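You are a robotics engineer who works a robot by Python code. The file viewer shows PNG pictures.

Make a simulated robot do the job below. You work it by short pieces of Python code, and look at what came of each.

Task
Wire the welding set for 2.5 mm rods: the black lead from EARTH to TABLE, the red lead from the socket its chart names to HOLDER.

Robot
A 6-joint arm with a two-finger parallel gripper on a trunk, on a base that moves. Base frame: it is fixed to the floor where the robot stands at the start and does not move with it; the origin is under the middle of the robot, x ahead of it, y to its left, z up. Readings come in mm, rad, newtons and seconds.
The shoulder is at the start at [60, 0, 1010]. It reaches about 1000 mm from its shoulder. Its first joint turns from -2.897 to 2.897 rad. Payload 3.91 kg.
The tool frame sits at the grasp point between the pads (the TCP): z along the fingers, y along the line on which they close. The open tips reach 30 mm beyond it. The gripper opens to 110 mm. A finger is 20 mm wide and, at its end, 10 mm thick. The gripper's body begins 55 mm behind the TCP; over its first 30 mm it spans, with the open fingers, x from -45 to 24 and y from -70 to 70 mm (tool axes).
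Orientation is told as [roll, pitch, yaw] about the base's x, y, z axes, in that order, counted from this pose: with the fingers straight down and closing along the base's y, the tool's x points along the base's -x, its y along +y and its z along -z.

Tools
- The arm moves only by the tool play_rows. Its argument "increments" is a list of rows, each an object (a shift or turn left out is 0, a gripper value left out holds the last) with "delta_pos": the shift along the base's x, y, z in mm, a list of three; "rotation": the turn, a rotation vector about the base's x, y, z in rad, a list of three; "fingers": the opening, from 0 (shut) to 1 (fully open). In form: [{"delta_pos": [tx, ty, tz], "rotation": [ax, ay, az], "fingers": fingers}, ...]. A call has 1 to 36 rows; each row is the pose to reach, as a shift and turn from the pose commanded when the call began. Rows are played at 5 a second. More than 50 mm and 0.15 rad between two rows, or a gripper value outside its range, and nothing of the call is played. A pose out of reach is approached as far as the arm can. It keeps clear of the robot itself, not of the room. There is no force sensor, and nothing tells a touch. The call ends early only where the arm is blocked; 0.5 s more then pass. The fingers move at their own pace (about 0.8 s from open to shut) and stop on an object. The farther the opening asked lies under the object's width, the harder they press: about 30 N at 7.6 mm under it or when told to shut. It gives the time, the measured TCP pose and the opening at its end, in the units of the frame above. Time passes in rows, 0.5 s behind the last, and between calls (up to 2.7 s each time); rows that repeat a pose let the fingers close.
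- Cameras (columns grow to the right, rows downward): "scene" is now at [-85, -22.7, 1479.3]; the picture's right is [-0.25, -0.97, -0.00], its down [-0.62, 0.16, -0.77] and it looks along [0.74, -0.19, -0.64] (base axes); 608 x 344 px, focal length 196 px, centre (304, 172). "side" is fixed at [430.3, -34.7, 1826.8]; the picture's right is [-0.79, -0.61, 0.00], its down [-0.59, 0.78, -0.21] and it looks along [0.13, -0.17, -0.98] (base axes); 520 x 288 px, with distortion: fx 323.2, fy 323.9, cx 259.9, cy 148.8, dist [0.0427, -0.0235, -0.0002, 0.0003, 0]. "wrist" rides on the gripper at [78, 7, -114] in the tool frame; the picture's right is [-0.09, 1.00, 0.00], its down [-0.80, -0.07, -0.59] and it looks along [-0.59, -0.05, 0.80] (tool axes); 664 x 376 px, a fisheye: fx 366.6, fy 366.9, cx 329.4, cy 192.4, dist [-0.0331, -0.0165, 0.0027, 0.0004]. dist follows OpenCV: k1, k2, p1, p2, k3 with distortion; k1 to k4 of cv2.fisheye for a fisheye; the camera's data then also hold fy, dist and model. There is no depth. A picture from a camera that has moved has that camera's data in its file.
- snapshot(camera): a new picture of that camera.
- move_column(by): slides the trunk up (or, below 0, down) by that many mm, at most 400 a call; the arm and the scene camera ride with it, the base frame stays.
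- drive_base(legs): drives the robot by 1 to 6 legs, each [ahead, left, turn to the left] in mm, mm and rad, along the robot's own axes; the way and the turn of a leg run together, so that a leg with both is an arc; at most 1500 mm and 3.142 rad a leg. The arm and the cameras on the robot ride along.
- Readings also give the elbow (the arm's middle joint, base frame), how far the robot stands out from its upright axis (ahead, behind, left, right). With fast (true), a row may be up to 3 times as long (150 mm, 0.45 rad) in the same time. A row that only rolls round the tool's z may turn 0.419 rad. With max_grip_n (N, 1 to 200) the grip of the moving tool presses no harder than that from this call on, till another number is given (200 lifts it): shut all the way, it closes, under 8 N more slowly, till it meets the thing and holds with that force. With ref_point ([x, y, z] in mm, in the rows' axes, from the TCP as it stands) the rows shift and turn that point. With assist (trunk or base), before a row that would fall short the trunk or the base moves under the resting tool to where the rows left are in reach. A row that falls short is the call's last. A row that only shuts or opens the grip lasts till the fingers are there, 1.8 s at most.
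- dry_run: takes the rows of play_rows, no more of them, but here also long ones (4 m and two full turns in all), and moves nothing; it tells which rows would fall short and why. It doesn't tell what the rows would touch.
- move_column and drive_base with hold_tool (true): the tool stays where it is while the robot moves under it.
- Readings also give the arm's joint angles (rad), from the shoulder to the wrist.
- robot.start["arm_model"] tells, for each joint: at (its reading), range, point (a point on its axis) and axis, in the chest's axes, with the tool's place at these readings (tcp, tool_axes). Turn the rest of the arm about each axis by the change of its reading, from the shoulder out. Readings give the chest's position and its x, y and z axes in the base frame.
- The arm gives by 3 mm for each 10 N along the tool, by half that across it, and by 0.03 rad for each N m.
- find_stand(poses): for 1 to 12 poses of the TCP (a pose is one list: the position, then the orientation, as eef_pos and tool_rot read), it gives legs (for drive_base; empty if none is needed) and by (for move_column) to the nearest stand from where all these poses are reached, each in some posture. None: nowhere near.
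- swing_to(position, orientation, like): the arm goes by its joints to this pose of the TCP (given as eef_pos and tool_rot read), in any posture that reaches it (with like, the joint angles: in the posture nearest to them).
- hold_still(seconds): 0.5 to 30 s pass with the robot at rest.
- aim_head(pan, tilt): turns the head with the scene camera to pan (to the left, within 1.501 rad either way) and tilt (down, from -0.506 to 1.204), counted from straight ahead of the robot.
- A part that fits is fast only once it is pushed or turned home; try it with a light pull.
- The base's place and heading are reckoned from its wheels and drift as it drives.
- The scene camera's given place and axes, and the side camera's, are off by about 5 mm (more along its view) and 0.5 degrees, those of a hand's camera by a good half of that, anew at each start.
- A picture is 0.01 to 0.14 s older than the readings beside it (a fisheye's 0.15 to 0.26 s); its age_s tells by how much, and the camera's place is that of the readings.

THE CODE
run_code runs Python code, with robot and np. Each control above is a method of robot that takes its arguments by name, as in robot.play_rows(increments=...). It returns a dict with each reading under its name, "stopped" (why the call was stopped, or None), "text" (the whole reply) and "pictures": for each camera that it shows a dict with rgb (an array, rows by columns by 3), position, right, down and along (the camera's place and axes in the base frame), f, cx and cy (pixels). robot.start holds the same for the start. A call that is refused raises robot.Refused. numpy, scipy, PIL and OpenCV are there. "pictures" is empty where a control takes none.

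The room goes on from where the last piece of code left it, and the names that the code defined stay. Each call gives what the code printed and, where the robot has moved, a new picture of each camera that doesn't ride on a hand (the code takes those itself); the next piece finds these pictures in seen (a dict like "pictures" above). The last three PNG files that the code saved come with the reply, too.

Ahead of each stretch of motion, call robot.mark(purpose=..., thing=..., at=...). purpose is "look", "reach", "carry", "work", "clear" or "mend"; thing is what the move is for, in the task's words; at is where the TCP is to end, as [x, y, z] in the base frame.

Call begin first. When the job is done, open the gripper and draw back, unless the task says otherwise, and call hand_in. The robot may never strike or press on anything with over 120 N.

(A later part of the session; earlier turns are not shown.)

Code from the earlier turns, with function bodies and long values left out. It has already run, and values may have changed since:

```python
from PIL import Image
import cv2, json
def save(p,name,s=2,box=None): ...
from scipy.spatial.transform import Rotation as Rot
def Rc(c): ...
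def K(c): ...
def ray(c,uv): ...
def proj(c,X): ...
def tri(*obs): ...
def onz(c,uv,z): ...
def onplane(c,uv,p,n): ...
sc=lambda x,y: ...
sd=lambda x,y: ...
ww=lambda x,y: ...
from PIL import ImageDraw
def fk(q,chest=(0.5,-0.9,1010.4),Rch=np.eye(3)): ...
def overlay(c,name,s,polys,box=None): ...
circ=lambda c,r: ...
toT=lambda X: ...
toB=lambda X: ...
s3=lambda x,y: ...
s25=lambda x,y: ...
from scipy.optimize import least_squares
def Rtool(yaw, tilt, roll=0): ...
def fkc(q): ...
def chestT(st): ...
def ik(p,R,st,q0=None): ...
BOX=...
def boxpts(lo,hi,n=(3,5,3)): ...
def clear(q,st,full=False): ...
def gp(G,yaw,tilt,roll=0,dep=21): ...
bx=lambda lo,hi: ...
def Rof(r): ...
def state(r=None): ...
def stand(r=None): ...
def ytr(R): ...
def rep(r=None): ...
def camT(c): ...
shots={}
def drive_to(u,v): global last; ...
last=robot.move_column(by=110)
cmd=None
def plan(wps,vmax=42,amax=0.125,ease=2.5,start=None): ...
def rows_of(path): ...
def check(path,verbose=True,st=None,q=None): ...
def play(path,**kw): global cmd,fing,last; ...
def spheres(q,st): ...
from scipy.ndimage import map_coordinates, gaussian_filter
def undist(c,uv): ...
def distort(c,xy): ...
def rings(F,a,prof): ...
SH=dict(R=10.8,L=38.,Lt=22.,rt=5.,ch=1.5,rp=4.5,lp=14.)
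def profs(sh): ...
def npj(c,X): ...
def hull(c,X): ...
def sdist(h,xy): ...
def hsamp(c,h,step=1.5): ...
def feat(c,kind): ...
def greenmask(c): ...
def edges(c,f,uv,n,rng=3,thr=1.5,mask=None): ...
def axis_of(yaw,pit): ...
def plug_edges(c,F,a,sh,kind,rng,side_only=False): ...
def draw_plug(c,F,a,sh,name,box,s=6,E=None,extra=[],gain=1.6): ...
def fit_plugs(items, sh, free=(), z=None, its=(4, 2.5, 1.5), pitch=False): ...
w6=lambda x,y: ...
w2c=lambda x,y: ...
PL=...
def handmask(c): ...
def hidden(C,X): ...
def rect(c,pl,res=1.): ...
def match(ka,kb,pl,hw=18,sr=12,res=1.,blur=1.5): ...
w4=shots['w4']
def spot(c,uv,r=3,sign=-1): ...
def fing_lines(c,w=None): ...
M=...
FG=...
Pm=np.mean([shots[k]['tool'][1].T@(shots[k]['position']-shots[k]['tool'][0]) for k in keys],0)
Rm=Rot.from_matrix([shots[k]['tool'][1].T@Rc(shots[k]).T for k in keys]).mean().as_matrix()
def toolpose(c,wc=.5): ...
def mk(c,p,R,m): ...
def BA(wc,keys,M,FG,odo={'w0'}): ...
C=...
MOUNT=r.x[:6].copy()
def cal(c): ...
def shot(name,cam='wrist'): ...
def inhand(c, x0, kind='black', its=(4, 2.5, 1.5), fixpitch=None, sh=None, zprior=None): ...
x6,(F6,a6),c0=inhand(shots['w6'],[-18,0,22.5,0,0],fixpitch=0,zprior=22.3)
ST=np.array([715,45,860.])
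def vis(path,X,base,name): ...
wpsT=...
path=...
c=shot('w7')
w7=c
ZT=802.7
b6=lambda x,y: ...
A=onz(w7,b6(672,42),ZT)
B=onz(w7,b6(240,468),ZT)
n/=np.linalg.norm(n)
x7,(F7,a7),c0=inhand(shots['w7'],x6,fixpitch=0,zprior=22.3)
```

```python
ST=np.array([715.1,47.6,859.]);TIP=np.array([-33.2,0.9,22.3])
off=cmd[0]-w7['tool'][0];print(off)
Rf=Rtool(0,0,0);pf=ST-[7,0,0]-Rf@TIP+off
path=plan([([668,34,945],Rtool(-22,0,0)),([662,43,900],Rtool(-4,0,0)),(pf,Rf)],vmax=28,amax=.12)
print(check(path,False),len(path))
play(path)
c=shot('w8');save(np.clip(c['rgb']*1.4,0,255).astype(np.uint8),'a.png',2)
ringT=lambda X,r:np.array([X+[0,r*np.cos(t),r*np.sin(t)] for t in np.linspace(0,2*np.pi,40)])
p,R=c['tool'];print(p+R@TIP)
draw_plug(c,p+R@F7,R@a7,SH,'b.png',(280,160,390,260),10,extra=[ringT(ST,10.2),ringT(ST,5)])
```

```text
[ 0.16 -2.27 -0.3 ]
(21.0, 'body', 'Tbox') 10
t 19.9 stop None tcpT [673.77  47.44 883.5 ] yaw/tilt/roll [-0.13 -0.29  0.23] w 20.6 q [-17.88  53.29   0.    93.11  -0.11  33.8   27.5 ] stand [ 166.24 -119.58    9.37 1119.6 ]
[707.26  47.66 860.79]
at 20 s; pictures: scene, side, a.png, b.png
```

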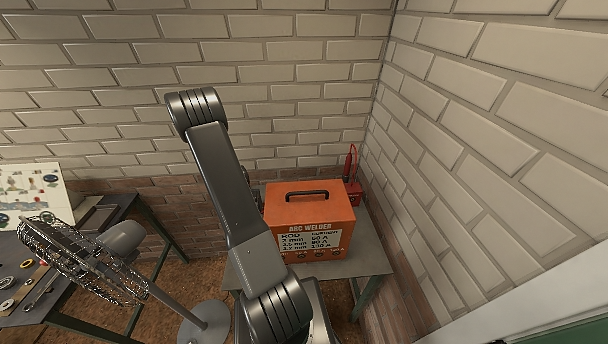

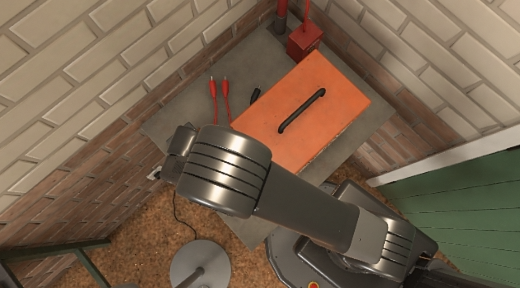

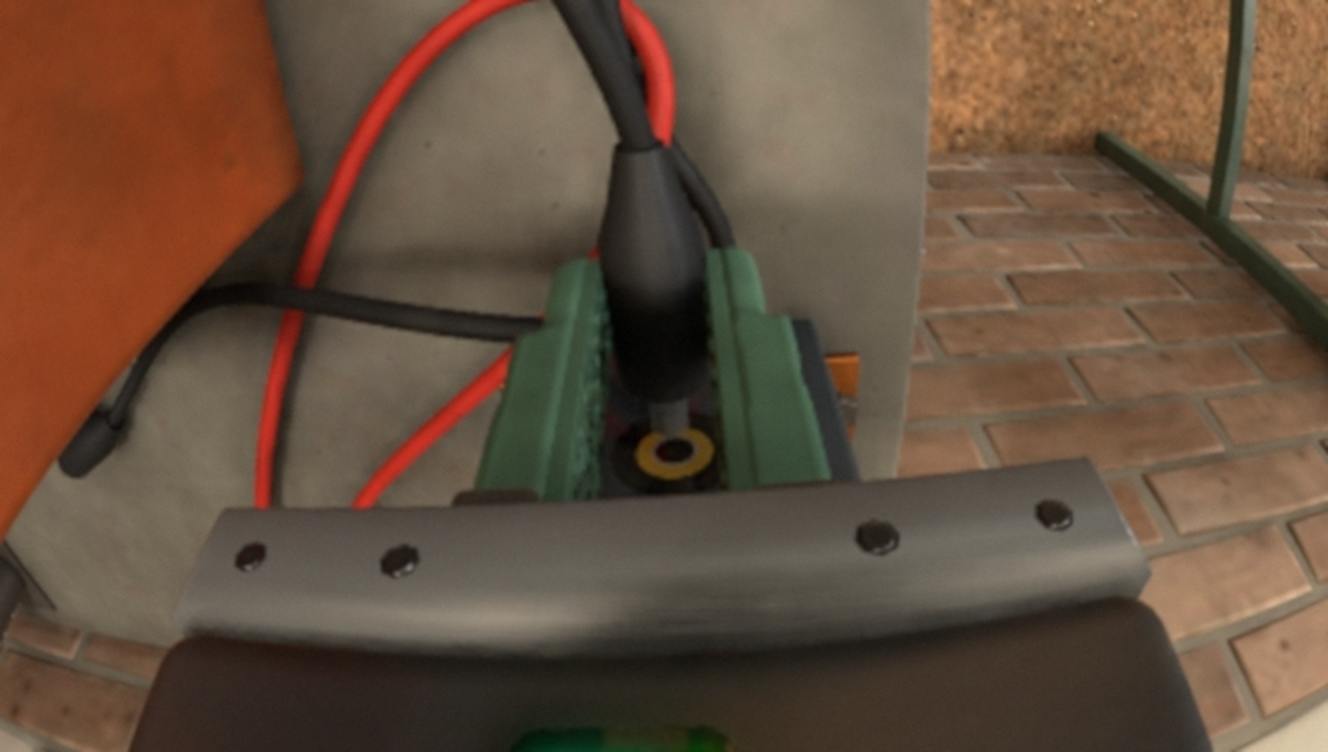

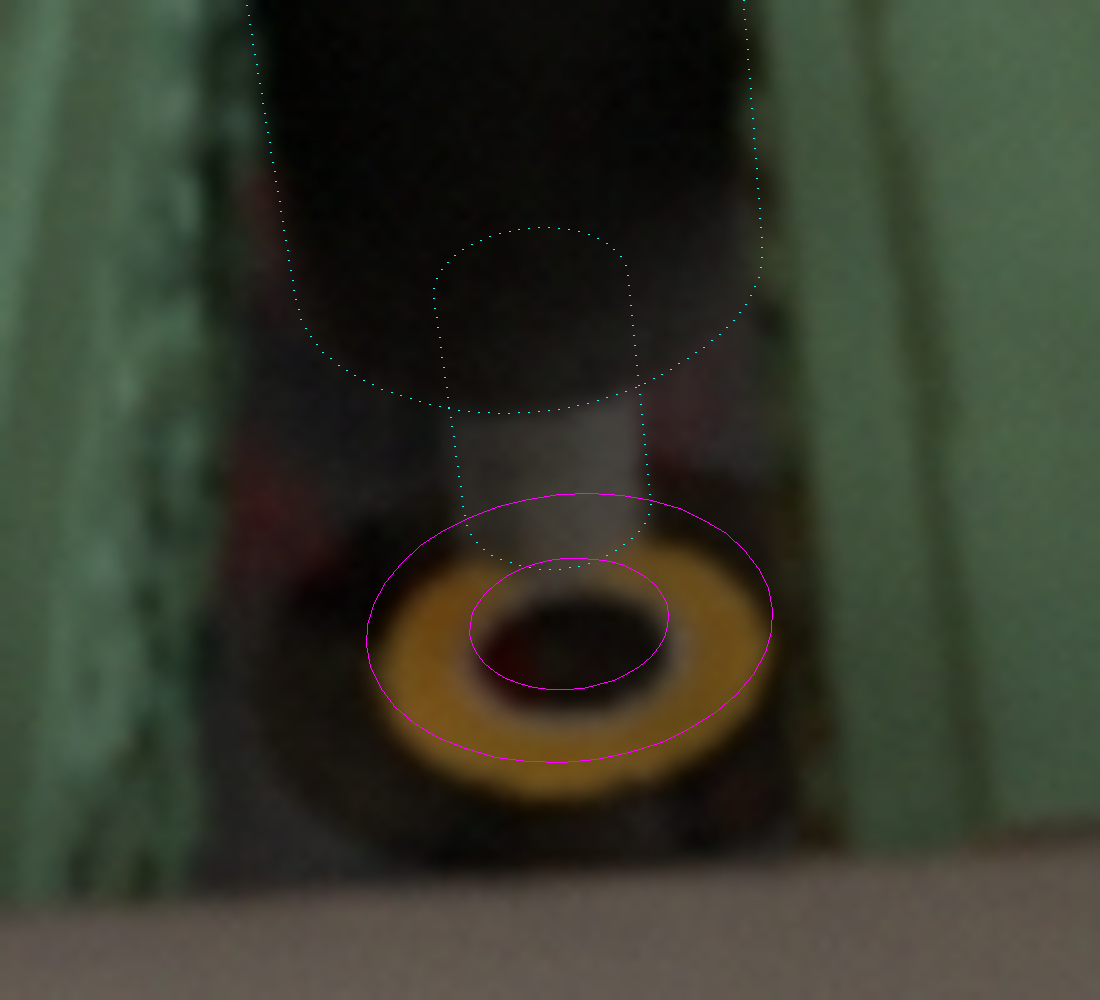

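```python
w8=c
def ringfit(cs,X0,r0=9.8,fixr=False,excl=None,fixu=None,its=(5,2.5,1.5),verbose=True):
    x=np.r_[X0,r0];t=np.linspace(0,2*np.pi,60,endpoint=False);U=np.c_[0*t,np.cos(t),np.sin(t)]
    for rng in its:
        Es=[]
        for i,c in enumerate(cs):
            uv=proj(c,x[:3]+U*x[3]);d=np.roll(uv,-1,0)-np.roll(uv,1,0);n=np.c_[d[:,1],-d[:,0]];n/=np.linalg.norm(n,axis=1,keepdims=True)
            n*=np.sign(((uv-uv.mean(0))*n).sum(1))[:,None]
            im=c['rgb'].astype(float);f=gaussian_filter(im[...,1]*1.3+im[...,0]*.3-im[...,2]*1.0,.6)
            k=np.ones(len(t),bool) if not(excl and excl[i]) else excl[i](uv,U)
            Es.append(undist(c,edges(c,f,uv[k],n[k],rng,thr=3,mask=greenmask(c))[0]))
        def res(x):
            return np.concatenate([sdist(hull(c,x[:3]+U*x[3]),E)*c['f'] for c,E in zip(cs,Es)]+[[(x[3]-r0)*(100 if fixr else .01),0 if fixu is None else (x[0]-fixu)*100]])
        r=least_squares(res,x,loss='soft_l1',f_scale=.3);x=r.x
    if verbose:print('ring',x,'rms',np.sqrt(np.mean(r.fun**2)).round(2),[len(E) for E in Es])
    return x
notpin=lambda uv,U:~((U[:,2]<0)&(np.abs(U[:,1])<.65))
a7_=ringfit([w7],[715.1,47.6,859],fixu=715.1);a8_=ringfit([w8],[715.1,47.8,861.7],fixu=715.1,excl=[notpin])
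ua,ub=proj(w7,a7_[:3])[0],proj(w8,a8_[:3])[0]
print(tri((w7,ua),(w8,ub)),tri((w7,ua),(w8,ub),(C['w0'],ww(826,461))))
xx=ringfit([w7,w8],[715.1,47.6,860.5],excl=[None,notpin])
print('box bottom in w8',onz(w8,ww(812,322),ZT),'cmd',cmd[0],'tool',w8['tool'][0],toT(last['eef_pos']))
for k in('w7','w8'):
    cc=shots[k];p,R=cc['tool'];print(k,R.T@(cc['position']-p)-Pm,Rot.from_matrix((R.T@Rc(cc).T)@Rm.T).as_rotvec()*1000)
draw_plug(w7,None,None,SH,'a.png',(355,35,415,95),14,extra=[ringT(xx[:3],xx[3]),ringT(xx[:3],5)])
```

```text
ring [715.1   47.43 858.47   9.74] rms 0.41 [60]
ring [715.1   47.78 861.71   9.59] rms 0.15 [47]
(array([713.64,  47.95, 863.35]), array([0.07, 0.07])) (array([714.74,  47.52, 860.99]), array([0.44, 0.79, 0.6 ]))
ring [713.63  47.9  863.37   9.49] rms 0.34 [60, 47]
box bottom in w8 [717.09  91.66 802.7 ] cmd [675.06  44.43 881.  ] tool [674.17  46.94 883.26] [673.77  47.44 883.5 ]
w7 [-0.66 -1.24  0.57] [ 2.53  0.52 -1.53]
w8 [-0.75 -0.76  0.54] [ 2.75 -0.43 -0.96]
at 20 s; pictures: a.png
```

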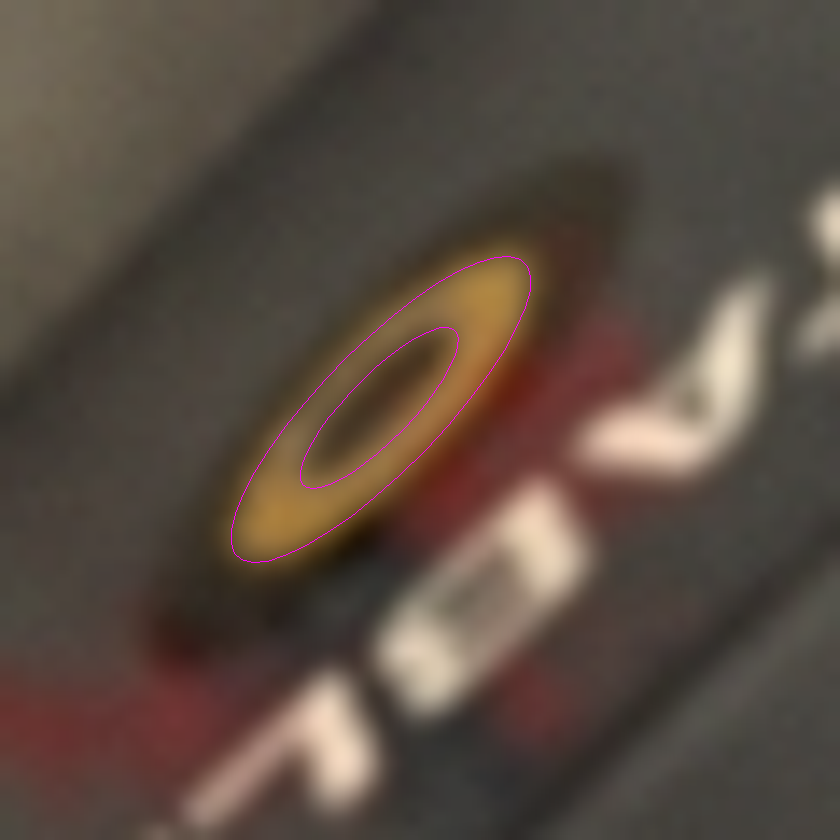

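```python
for k in('w5','w7','w8'):pass
PL['bwall2']=((938,0,0),(0,1,0),(0,0,1),(-300,900),(0,900));PL['table']=((0,0,804),(1,0,0),(0,1,0),(370,925),(-540,130))
BOX['Tbox']=([714,4,803],[790,93,913])
def handmask(c):
    m=cv2.dilate(greenmask(c).astype(np.uint8),np.ones((9,9)))>0
    yy,xx=np.mgrid[:376,:664];m|=((yy>245-(xx-110)*.06)&(xx>65)&(xx<610))
    if c['w']<25:m|=(xx>270)&(xx<365)
    return m
for a,b,pl,kw in [('w7','w8','bwall2',dict(res=2.,hw=16)),('w7','w8','bwall',dict(hw=12)),('w7','w2','bwall',dict(hw=14)),('w7','w1','bwall2',dict(res=2.,hw=16)),('w8','w1','bwall2',dict(res=2.,hw=16)),('w4','w5','wback',dict(hw=10)),('w4','w5','bwall',dict(hw=10)),('w8','w0','bwall2',dict(res=2.,hw=16))]:
    m=match(a,b,pl,**kw);print(a,b,pl,len(m),[ (tri((cal(shots[x[0]]),x[1]),(cal(shots[x[2]]),x[3]))[0]).round(0) for x in m][:4])
ims=[]
for k in('w7','w8'):
    g,m,_=rect(cal(shots[k]),'table',.5);ims.append((np.clip((gaussian_filter(g,1.5)-gaussian_filter(g,12))*25+128,0,255)*m)[800:1340,300:1110])
Image.fromarray(np.vstack(ims).astype(np.uint8)).save('a.png')
save(np.clip(shots['w5']['rgb']*1.6,0,255).astype(np.uint8),'b.png',2)
```

```text
w7 w8 bwall2 0 []
w7 w8 bwall 0 []
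w7 w2 bwall 0 []
w7 w1 bwall2 0 []
w8 w1 bwall2 15 [array([939., 615., 381.]), array([942., 744., 277.]), array([916., 555., 185.]), array([925., 584., 257.])]
w4 w5 wback 1 [array([ 652., -261.,  857.])]
w4 w5 bwall 0 []
w8 w0 bwall2 0 []
at 20 s; pictures: a.png, b.png
```

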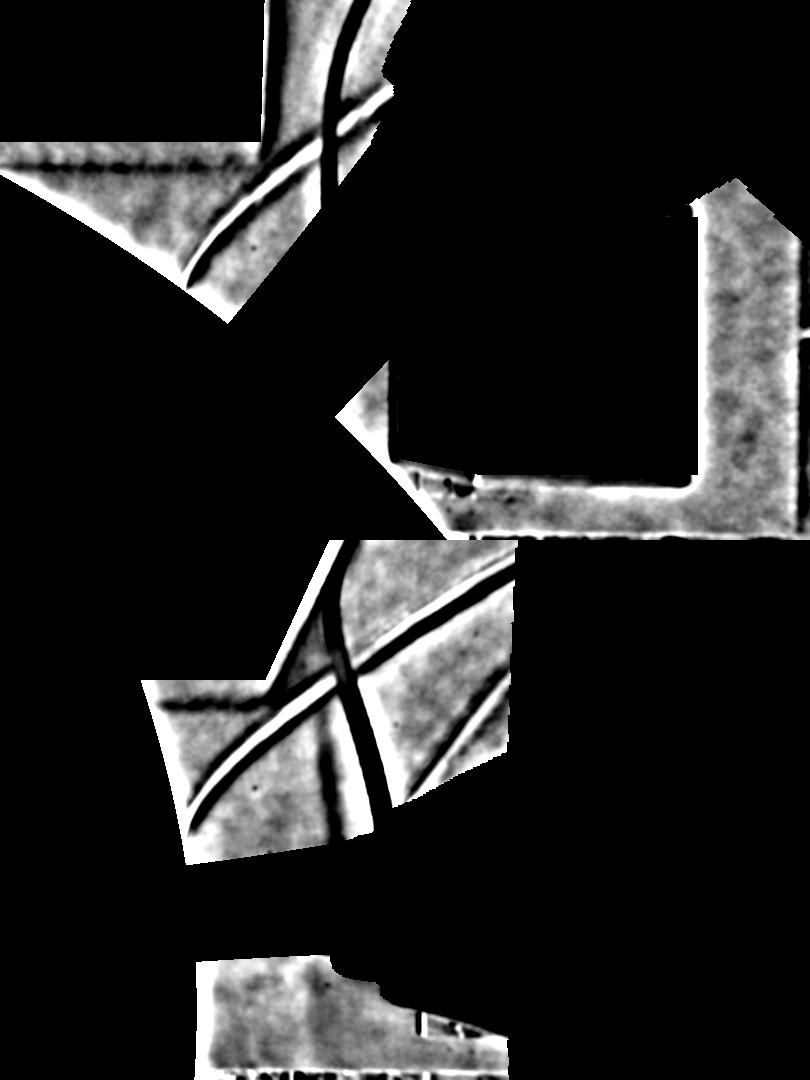

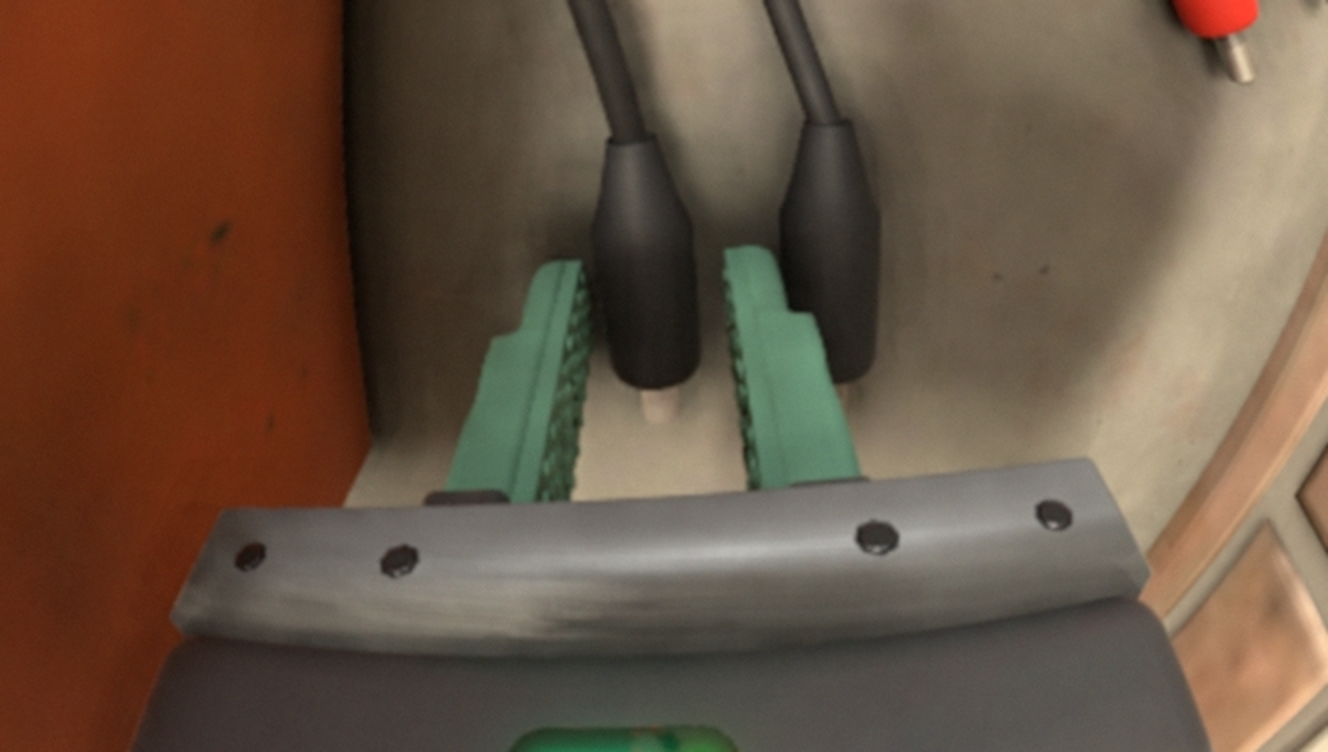

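```python
sp=lambda k,x,y:(k,spot(shots[k],ww(x,y)))
TR=[('tab',[sp('w3',870,163),sp('w4',945,220),sp('w5',998,276),sp('w6',1003,287)],.35),('tab',[sp('w3',897,158),sp('w4',985,215),sp('w5',1045,269),sp('w6',1051,280)],.35),
    ('tab',[sp('w7',506,96),sp('w8',428,145)],.35),('',[sp('w3',412,104),sp('w4',335,166),sp('w5',220,232),sp('w6',210,243)],.4),
    ('',[('w7',ua),('w8',ub),('w0',np.array(ww(826,461)))],.3),('',[('w7',np.array(b6(835,40))),('w8',np.array(ww(859,354)))],.8),('',[('w7',np.array(b6(672,42))),('w8',np.array(ww(812,322)))],1.),
    ('',[('w7',np.array(ww(455,178))),('w8',np.array(ww(303,185)))],1.2),('',[('w4',np.array(ww(1150,50))),('w3',np.array(ww(1021,23))),('w5',np.array(ww(1243,80))),('w2',np.array(ww(797,177)))],1.)]
for t in TR: print(tri(*[(cal(shots[k]),uv) for k,uv in t[1]]))
M2=[m for m in M if m[4]!='spot']+match('w8','w1','bwall2',res=2.,hw=16)
def BA2(wc,keys,M,FG,TR,odo={'w0'},sp_=.5,sr=1.5):
    TP={k:toolpose(shots[k],wc) for k in keys};n=len(keys)
    grp={}
    for a,ua,b,ub,t in M: grp.setdefault((a,b),[]).append(np.r_[undist(w4,ua)[0],1,undist(w4,ub)[0],1,1. if t=='h' else .5])
    grp={k:np.array(v) for k,v in grp.items()}
    X0=np.array([tri(*[(cal(shots[k]),uv) for k,uv in t[1]])[0] for t in TR]);o=6+6*n
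    UT=[[(k,undist(w4,uv)[0]) for k,uv in t[1]] for t in TR]
    def cams(x): return {k:mk(shots[k],TP[k][0]+x[6+6*i:9+6*i],Rot.from_rotvec(x[9+6*i:12+6*i]/1000).as_matrix()@TP[k][1],x[:6]) for i,k in enumerate(keys)}
    def res(x):
        C=cams(x);RR={k:np.array([C[k]['right'],C[k]['down'],C[k]['along']]) for k in C};r=[]
        for (a,b),G in grp.items():
            da=G[:,:3]@RR[a];db=G[:,3:6]@RR[b];da/=np.linalg.norm(da,axis=1,keepdims=True);db/=np.linalg.norm(db,axis=1,keepdims=True);t=C[b]['position']-C[a]['position'];t/=np.linalg.norm(t)
            r.append(np.cross(da,db)@t/np.sqrt((np.cross(t,da)**2).sum(1)+(np.cross(t,db)**2).sum(1))*366/G[:,6])
        c0=mk(w4,np.zeros(3),np.eye(3),x[:6]);f=x[o:o+6];zt=x[o+6];X=X0+x[o+7:].reshape(-1,3)
        for k,uv in FG:
            h=shots[k]['w']/2;Xf=[[f[0],-h-f[1],f[2]],[f[0],h+f[1],f[2]],[f[3],-h-f[4],f[5]],[f[3],h+f[4],f[5]]]
            r.append(((proj(c0,Xf)-np.array([ww(*a) for a in uv]))/.7).ravel())
        for t,ut,P_ in zip(TR,UT,X):
            for k,xy in ut:
                Y=RR[k]@(P_-C[k]['position']);r.append((Y[:2]/Y[2]-xy)*366/t[2]/(1+xy@xy)**.75)
            if t[0]=='tab':r.append([(P_[2]-803-zt)/.2])
        pr=[x[:3]/2,x[3:6]/3.5,(f[:3]-[9,0,29])/[1.,1.5,1.]]
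        for i,k in enumerate(keys): pr+=[x[6+6*i:9+6*i]/([2,2,.5] if k in odo else sp_),x[9+6*i:12+6*i]/([sr,sr,4] if k in odo else sr)]
        return np.concatenate(r+pr)
    r=least_squares(res,np.r_[np.zeros(o),9,0,29,9,15,0,0,np.zeros(X0.size)],loss='soft_l1')
    cov=np.linalg.inv(r.jac.T@r.jac);sd_=np.sqrt(np.diag(cov))
    print('wc',wc,'cost',round(r.cost,1),'mount',r.x[:6],'+-',sd_[:6],'fing',r.x[o:o+6],'zt',803+r.x[o+6],sd_[o+6])
    return r,cams(r.x),X0+r.x[o+7:].reshape(-1,3)
keys=['w0','w1','w2','w3','w4','w5','w6','w7','w8']
for wc in(0,1,.5):
    r2,C2,X2=BA2(wc,keys,M2,FG,TR);print(X2[4:8]);print(r2.x[6:60].reshape(-1,6)[3:])
    Q5,s=fit_plugs([(np.array([731.8,-303.6,813.7]),-77,'black',[C2['w3'],C2['w4'],C2['w5']])],SH,('R',),its=(4,2.5,1.5))
    p,R=C2['w6']['tool'];zin=(R.T@(Q5[0][0]-p))[2];p,R=C2['w8']['tool'];print('zin',zin,'socket in tool',R.T@(X2[4]-p))
```

```text
(array([ 811.  , -271.21,  800.04]), array([0.48, 1.  , 0.63, 0.1 ]))
(array([ 823.77, -266.37,  799.8 ]), array([0.59, 0.92, 0.63, 0.18]))
(array([646.7 , -15.34, 806.18]), array([0.05, 0.05]))
(array([ 651.05, -259.05,  856.05]), array([0.72, 0.63, 0.28, 0.2 ]))
(array([715.13,  47.34, 860.49]), array([0.69, 0.88, 0.77]))
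(array([728.8 , 107.39, 805.09]), array([0.12, 0.12]))
(array([713.67,  90.86, 808.05]), array([0.19, 0.19]))
(array([650.13, -55.23, 811.55]), array([0.11, 0.11]))
(array([ 855.96, -196.94,  810.04]), array([1.08, 2.36, 0.99, 1.4 ]))
wc 0 cost 65.0 mount [ 1.44  0.42  0.61  1.01 -2.79 -1.28] +- [0.8  0.4  1.45 1.61 1.61 2.27] fing [ 9.23  1.52 28.77  9.31 15.7  -0.24] zt 800.6474487504345 2.1874780713686137
[[715.21  48.35 860.93]
 [730.7  108.93 801.89]
 [715.42  92.15 804.61]
 [650.84 -57.11 806.58]]
[[ 0.67 -0.34  0.08 -0.34 -0.43  0.41]
 [-0.52  0.36 -0.29 -0.25  0.33 -0.35]
 [ 0.09  0.62  1.46  0.07 -0.46  0.05]
 [ 0.25 -0.13 -0.34  0.18  0.33  0.69]
 [ 0.13 -0.19  0.12 -0.19 -0.11  0.08]
 [-0.21  0.08 -0.22  0.51  0.27  0.28]]
rms 0.44 461 {'R': np.float64(10.79)}
[ 731.97 -304.51  812.36] [-76.81   0.  ]
zin 22.948889817387375 socket in tool [-41.77   0.99  22.13]
wc 1 cost 67.2 mount [ 1.88  0.81  0.4   2.75 -3.3  -0.29] +- [0.85 0.41 1.46 1.75 1.7  2.21] fing [ 9.44  1.64 28.84  9.49 15.88 -0.16] zt 799.6522028170959 2.252168138095685
[[714.64  47.3  860.77]
 [729.79 107.57 802.07]
 [714.61  90.86 804.71]
 [650.34 -58.5  806.39]]
[[ 0.06 -0.5   0.05 -0.36  0.03 -0.03]
 [-0.51  0.09 -0.78 -0.25  0.65 -0.01]
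 [ 0.56  0.14  0.29 -0.05 -0.6  -0.17]
 [ 0.3   0.21  0.31  0.24 -0.04  0.48]
 [ 0.69  0.1   0.05  0.1  -0.65  0.26]
 [-1.28 -0.   -0.13  2.05  0.45  0.27]]
rms 0.47 457 {'R': np.float64(10.77)}
[ 730.98 -304.76  812.42] [-76.84   0.  ]
zin 22.642495895863064 socket in tool [-41.46   1.02  21.9 ]
wc 0.5 cost 64.3 mount [ 1.73  0.61  0.45  1.74 -3.16 -0.75] +- [0.83 0.4  1.45 1.65 1.62 2.22] fing [ 9.36  1.61 28.82  9.43 15.81 -0.21] zt 800.3046675808193 2.198332782639972
[[714.91  47.86 860.99]
 [730.25 108.27 802.12]
 [715.01  91.52 804.82]
 [650.61 -57.68 806.7 ]]
[[ 0.29 -0.43  0.07 -0.34 -0.21  0.23]
 [-0.56  0.21 -0.53 -0.25  0.52 -0.17]
 [ 0.3   0.35  0.84  0.02 -0.59 -0.08]
 [ 0.26  0.02 -0.03  0.19  0.14  0.54]
 [ 0.42 -0.06  0.09 -0.07 -0.46  0.17]
 [-0.63  0.06 -0.19  1.14  0.41  0.3 ]]
rms 0.44 458 {'R': np.float64(10.78)}
[ 731.45 -304.61  812.4 ] [-76.81   0.  ]
zin 22.762392264171805 socket in tool [-41.48   1.02  21.86]
at 20 s; pictures: none, as the robot has not moved
```

```python
MOUNT=r2.x[:6].copy();ZT=801.6;ST=X2[4].copy();SH['R']=10.78
x7,(F7,a7),c0=inhand(shots['w7'],x7,fixpitch=0,zprior=22.8)
robot.mark(purpose='work',thing='black lead',at=[float(x) for x in toB([697,47,884])])
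p,R=cmd
play([(p+[3,0,1],R,0),(p+[7,0,1],R,0),(p+[10,0,1],R,0),(p+[12.5,0,1],R,0)])
c=shot('w9');print(c['tool'][0]-w8['tool'][0])
p,R=c['tool'];draw_plug(c,p+R@F7,R@a7,SH,'b.png',(280,160,390,260),10,extra=[ringT(ST,9.55),ringT(ST,5)],gain=2.2)
```

```text
inhand [-19.03   0.75  22.8    0.91   0.  ] rms 0.42 110
t 20.8 stop None tcpT [681.61  47.24 883.4 ] yaw/tilt/roll [-0.02 -0.8   0.17] w 20.6 q [-17.3   53.92   0.    91.21   0.17  35.7   26.59] stand [ 163.38 -119.45    9.4  1119.  ]
[ 7.29 -0.06 -0.25]
at 21 s; pictures: scene, side, b.png
```

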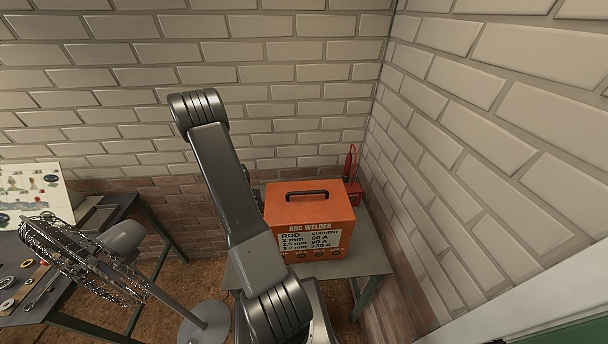

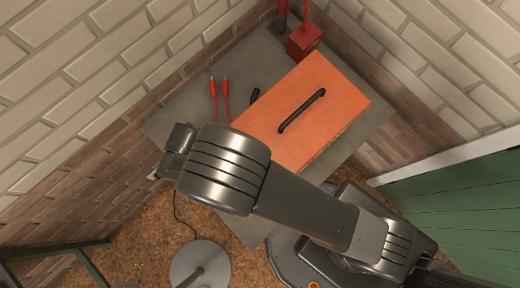

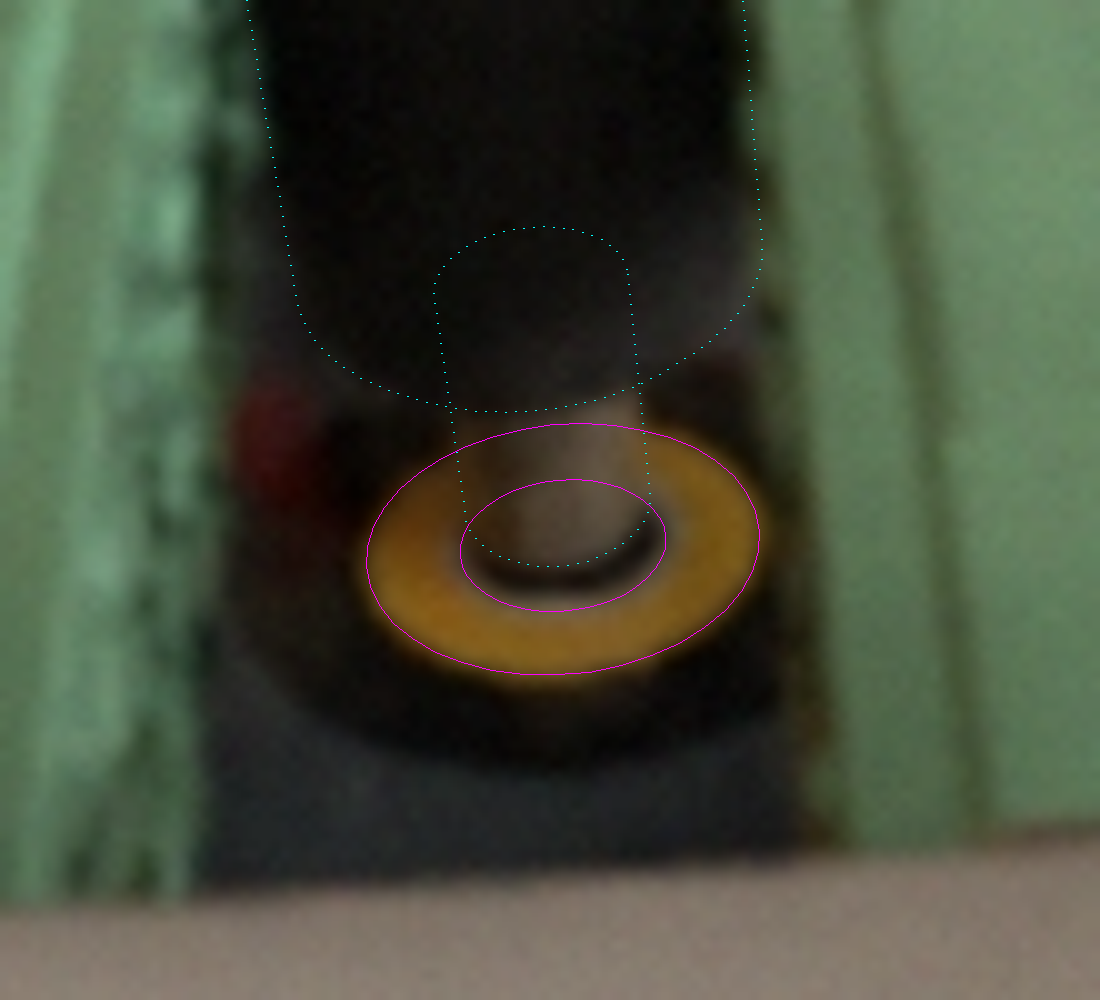

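```python
w9=c
p,R=cmd
play([(p+[-4,0,.5],R,0),(p+[-5,0.2,2.6],R,0)])
c=shot('w10');print(c['tool'][0]-w8['tool'][0],cmd[0]-c['tool'][0])
x=ringfit([c],ST,9.6,fixu=ST[0],excl=[lambda uv,U:U[:,2]>-.3])
p,R=c['tool'];print(R.T@(x[:3]-p))
draw_plug(c,p+R@F7,R@a7,SH,'b.png',(280,160,390,260),10,extra=[ringT(x[:3],9.55),ringT(x[:3],4.7)],gain=2.2)
```

```text
t 21.6 stop None tcpT [681.86  46.98 884.2 ] yaw/tilt/roll [-0.07 -0.34  0.17] w 20.6 q [-17.42  53.51   0.    91.67   0.    35.12  26.87] stand [ 165.63 -119.58    9.37 1118.5 ]
[ 7.55 -0.67  1.13] [ 0.84 -1.64  0.21]
ring [714.91  46.65 860.42   9.67] rms 0.18 [35]
[-33.31   0.48  23.79]
at 22 s; pictures: scene, side, b.png
```

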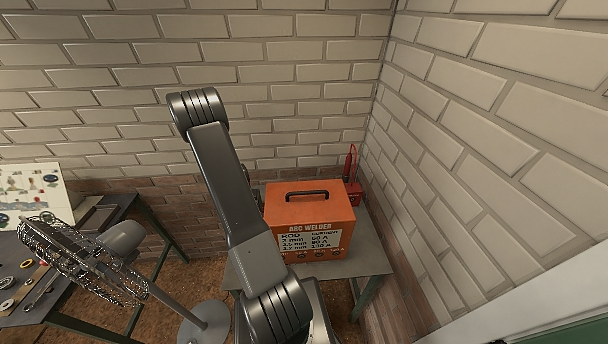

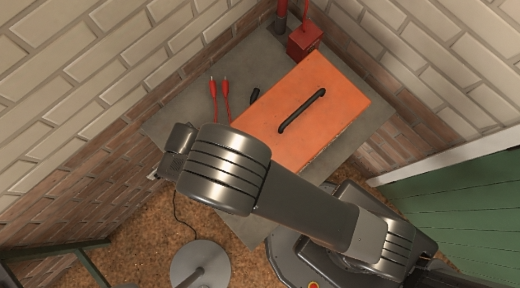

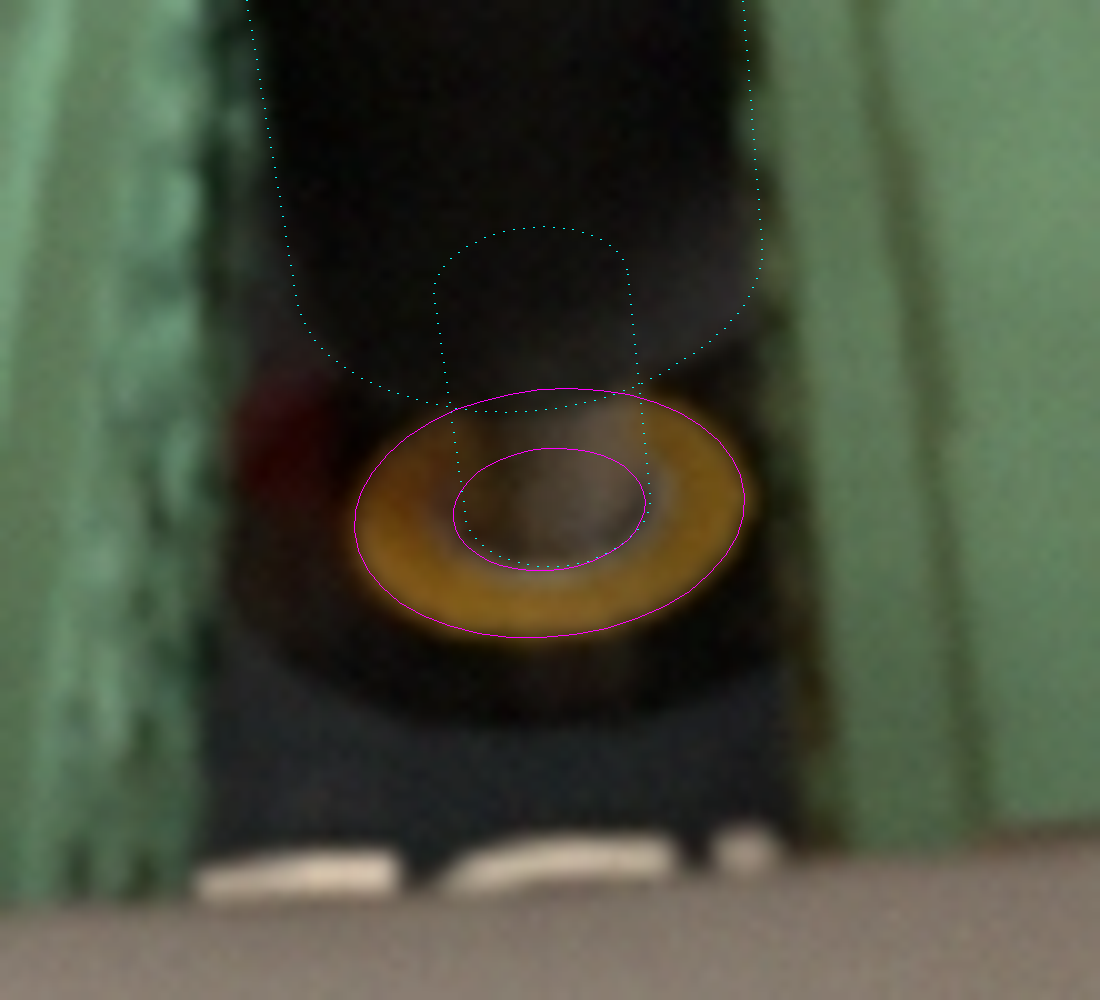

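```python
w10=c
p,R=cmd
play([(p+[3,-.3,0],R,0),(p+[6,-.3,0],R,0)])
adv=state()[0][0]-w10['tool'][0][0];print('adv',adv)
if adv>3.5:
    p,R=cmd
    play([(p+[4,0,0],R,0),(p+[8,0,0],R,0),(p+[11,0,0],R,0)])
c=shot('w11');print(c['tool'][0]-w10['tool'][0],cmd[0]-c['tool'][0])
p,R=c['tool']
draw_plug(c,p+R@F7,R@a7,SH,'b.png',(280,160,390,260),10,extra=[ringT(x[:3],9.55),ringT(x[:3],4.7)],gain=2.2)
```

```text
t 22.4 stop None tcpT [684.19  48.18 885.2 ] yaw/tilt/roll [-0.07 -0.74  0.17] w 20.6 q [-17.19  53.8    0.    90.7    0.17  36.1   26.53] stand [ 164.02 -120.25    9.38 1120.1 ]
adv 2.467401103404086
[1.91 0.79 0.39] [ 4.93 -2.73 -0.18]
at 22 s; pictures: scene, side, b.png
```

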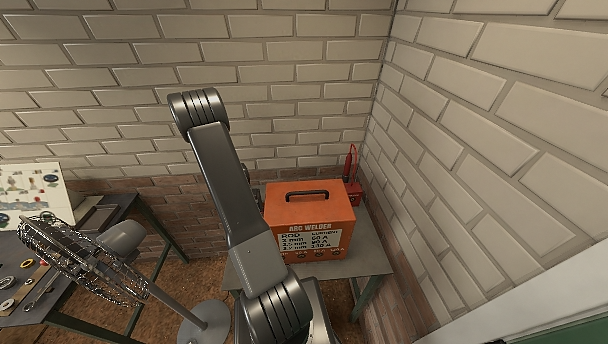

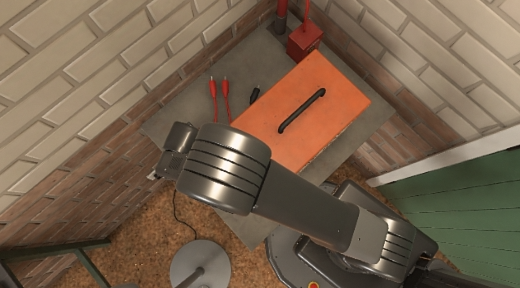

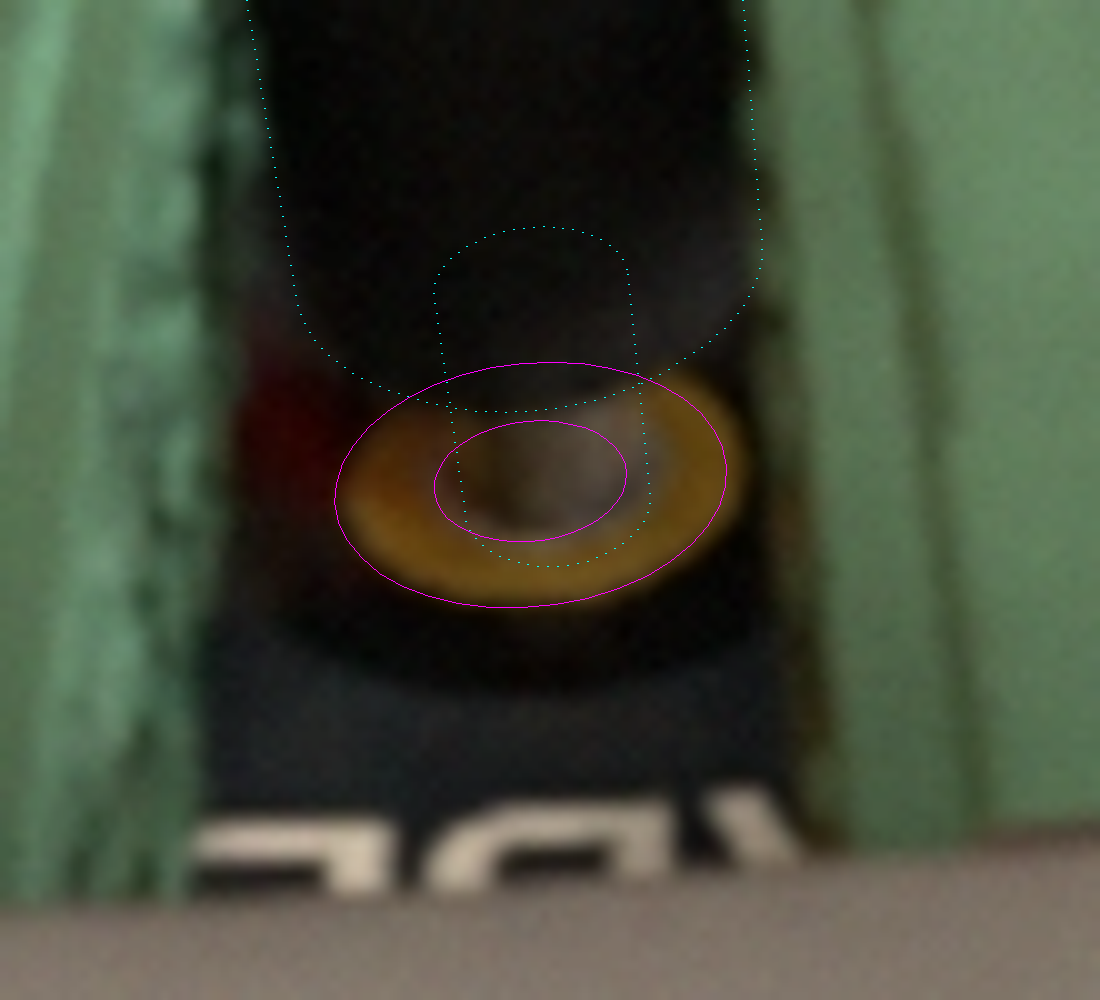

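```python
w11=c
def look_ins(name,ref):
    c=shot(name);print('moved',c['tool'][0]-ref['tool'][0],'lag',cmd[0]-c['tool'][0])
    p,R=c['tool'];draw_plug(c,p+R@F7,R@a7,SH,'b.png',(260,60,410,260),5,gain=2.2);return c
p,R=cmd
play([(p+[2,0,.4],R,0),(p+[4,0,.6],R,0)])
c=look_ins('w12',w10)
```

```text
t 23.0 stop None tcpT [687.9   47.79 885.5 ] yaw/tilt/roll [-0.08 -0.92 -0.  ] w 20.6 q [-16.9   53.97   0.    90.01   0.52  36.73  25.9 ] stand [ 164.19 -120.02    9.38 1120.  ]
moved [6.51 0.82 0.35] lag [ 4.32 -2.75  0.46]
at 23 s; pictures: scene, side, b.png
```

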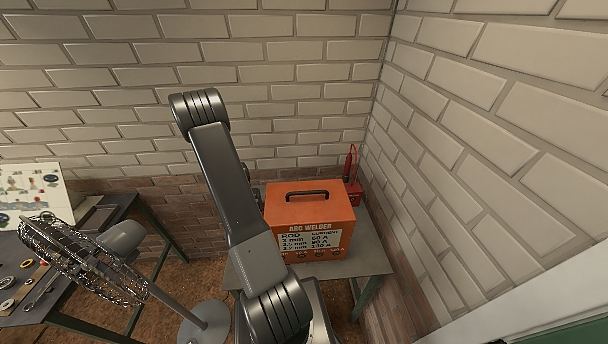

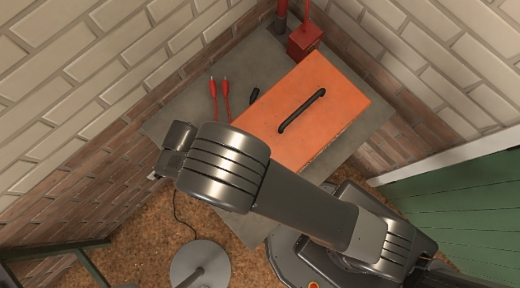

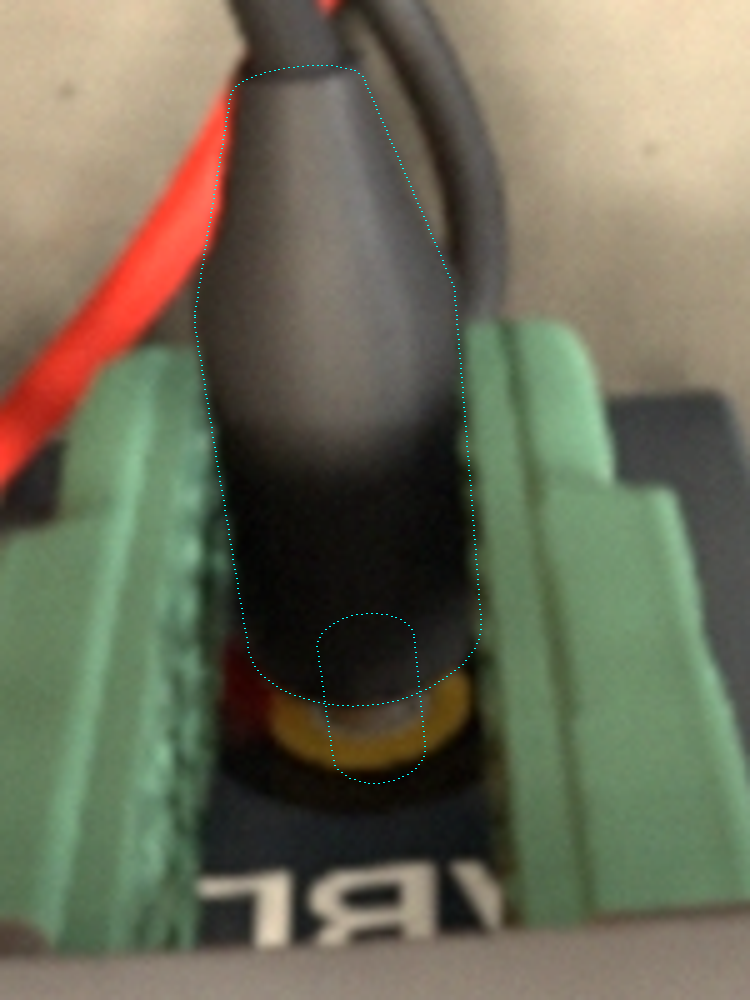

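```python
p,R=cmd
play([(p+[3.5,0,0],R,0),(p+[7,0,0],R,0),(p+[10,0,0],R,0)])
c=look_ins('w13',w10)
```

```text
t 23.8 stop None tcpT [695.02  47.06 885.7 ] yaw/tilt/roll [-0.07 -1.26  0.23] w 20.6 q [-16.39  54.6    0.    88.29   0.69  38.22  25.32] stand [ 163.99 -120.06    9.39 1119.1 ]
moved [12.64  0.1   0.87] lag [ 8.2  -2.03 -0.07]
at 24 s; pictures: scene, side, b.png
```

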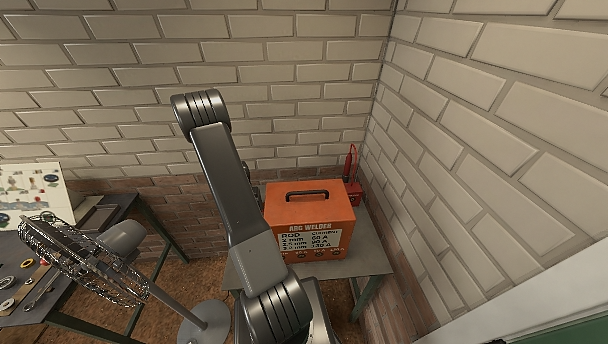

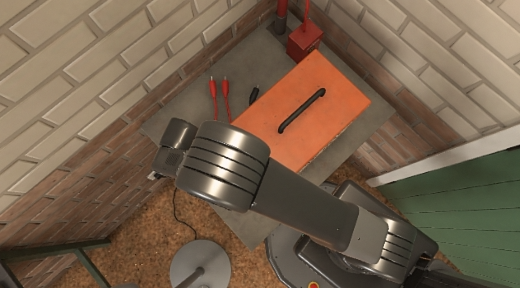

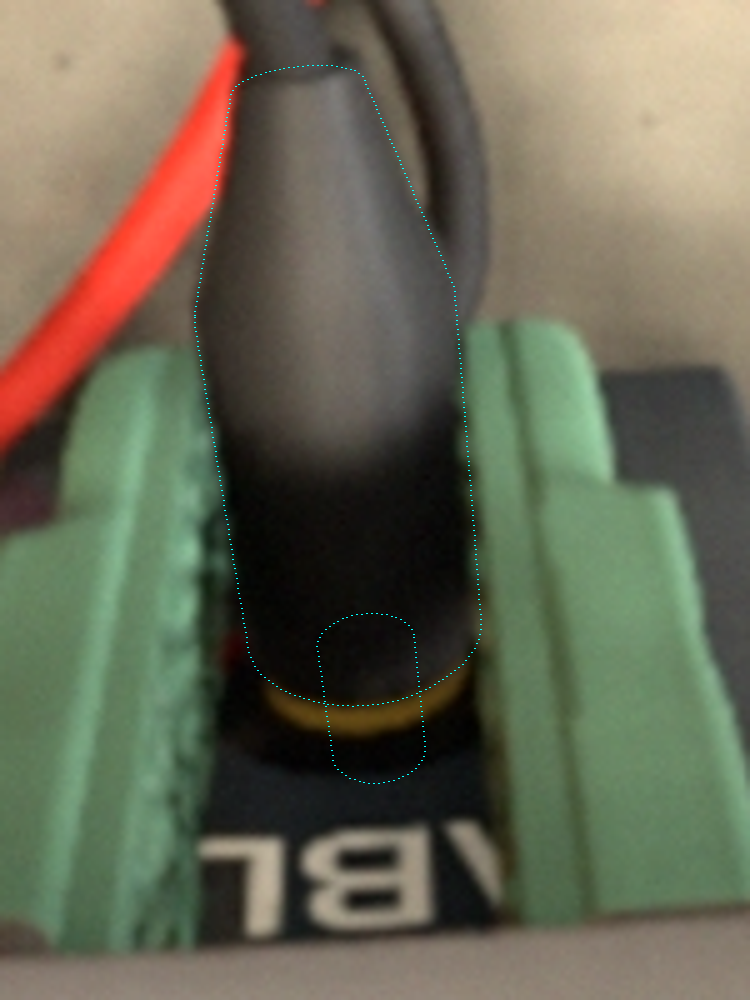

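```python
w13=c
p,R=cmd
play([(p+[2,0,0],R,0),(p+[3.5,0,0],R,0)])
c=look_ins('w14',w10)
```

```text
t 24.3 stop None tcpT [695.04  46.96 885.8 ] yaw/tilt/roll [-0.07 -1.38  0.23] w 20.6 q [-16.39  54.72   0.    88.12   0.8   38.5   25.21] stand [ 163.24 -120.39    9.39 1118.1 ]
moved [13.79 -0.08  1.18] lag [10.55 -1.85 -0.38]
at 24 s; pictures: scene, side, b.png
```

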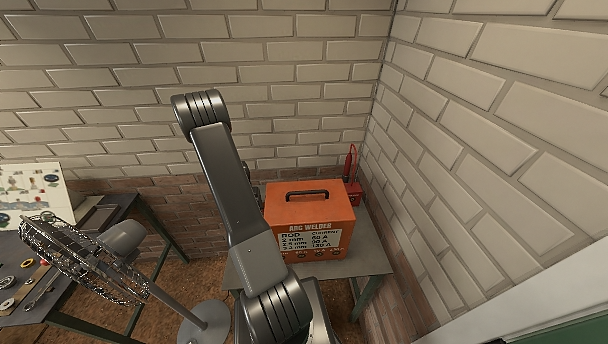

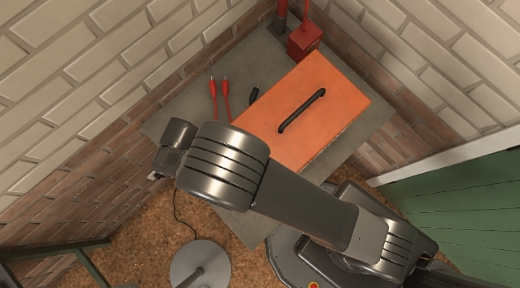

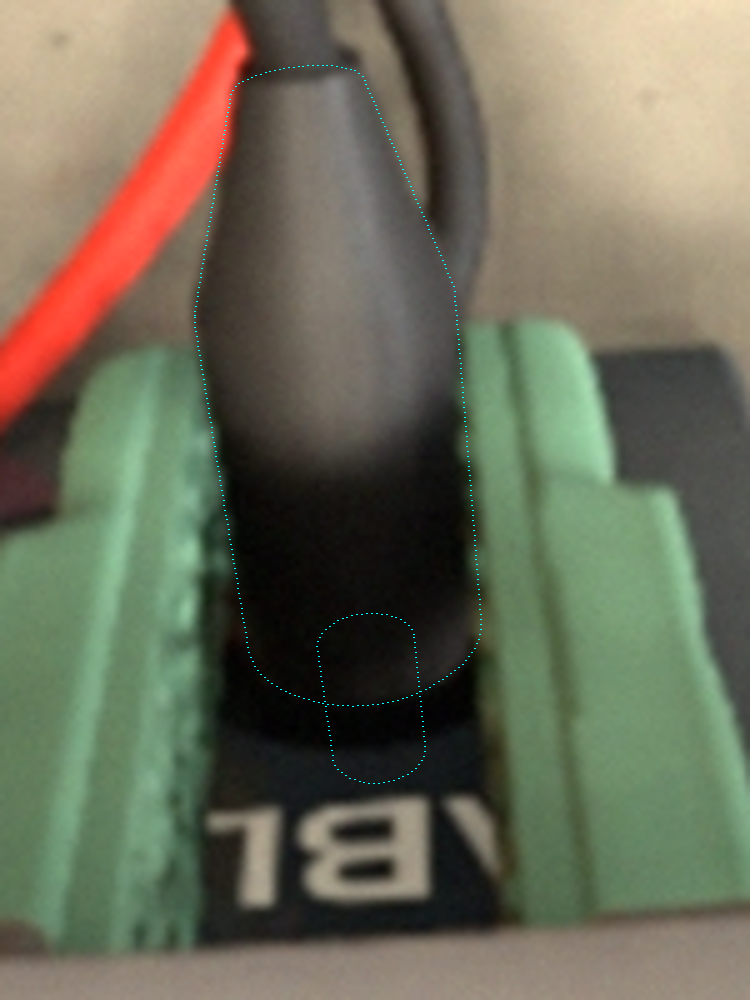

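```python
import time
def shot(name,cam='wrist',settle=3):
    for i in range(settle): r=robot.snapshot(camera=cam)
    c=camT(r['pictures'][cam]);c['tool']=state();c['w']=last['width'];shots[name]=c;return cal(c) if cam=='wrist' else c
w14=c;c=shot('w14b');print(c['position']-w14['position'],np.abs(c['rgb'].astype(float)-w14['rgb']).mean())
p,R=cmd
play([(p+[-6,0,0],R,0),(p+[-11,0,0],R,0),(p+[-13.2,0,0],R,0)])
c=look_ins('w15',w10)
```

```text
[0. 0. 0.] 2.511367277621123
t 25.1 stop None tcpT [694.53  46.98 885.3 ] yaw/tilt/roll [-0.08 -0.29 -0.06] w 20.6 q [-16.79  54.2    0.    89.61   0.17  36.5   26.01] stand [ 165.65 -120.28    9.34 1118.8 ]
moved [13.04  0.65  0.59] lag [-1.9  -2.59  0.22]
at 25 s; pictures: scene, side, b.png
```

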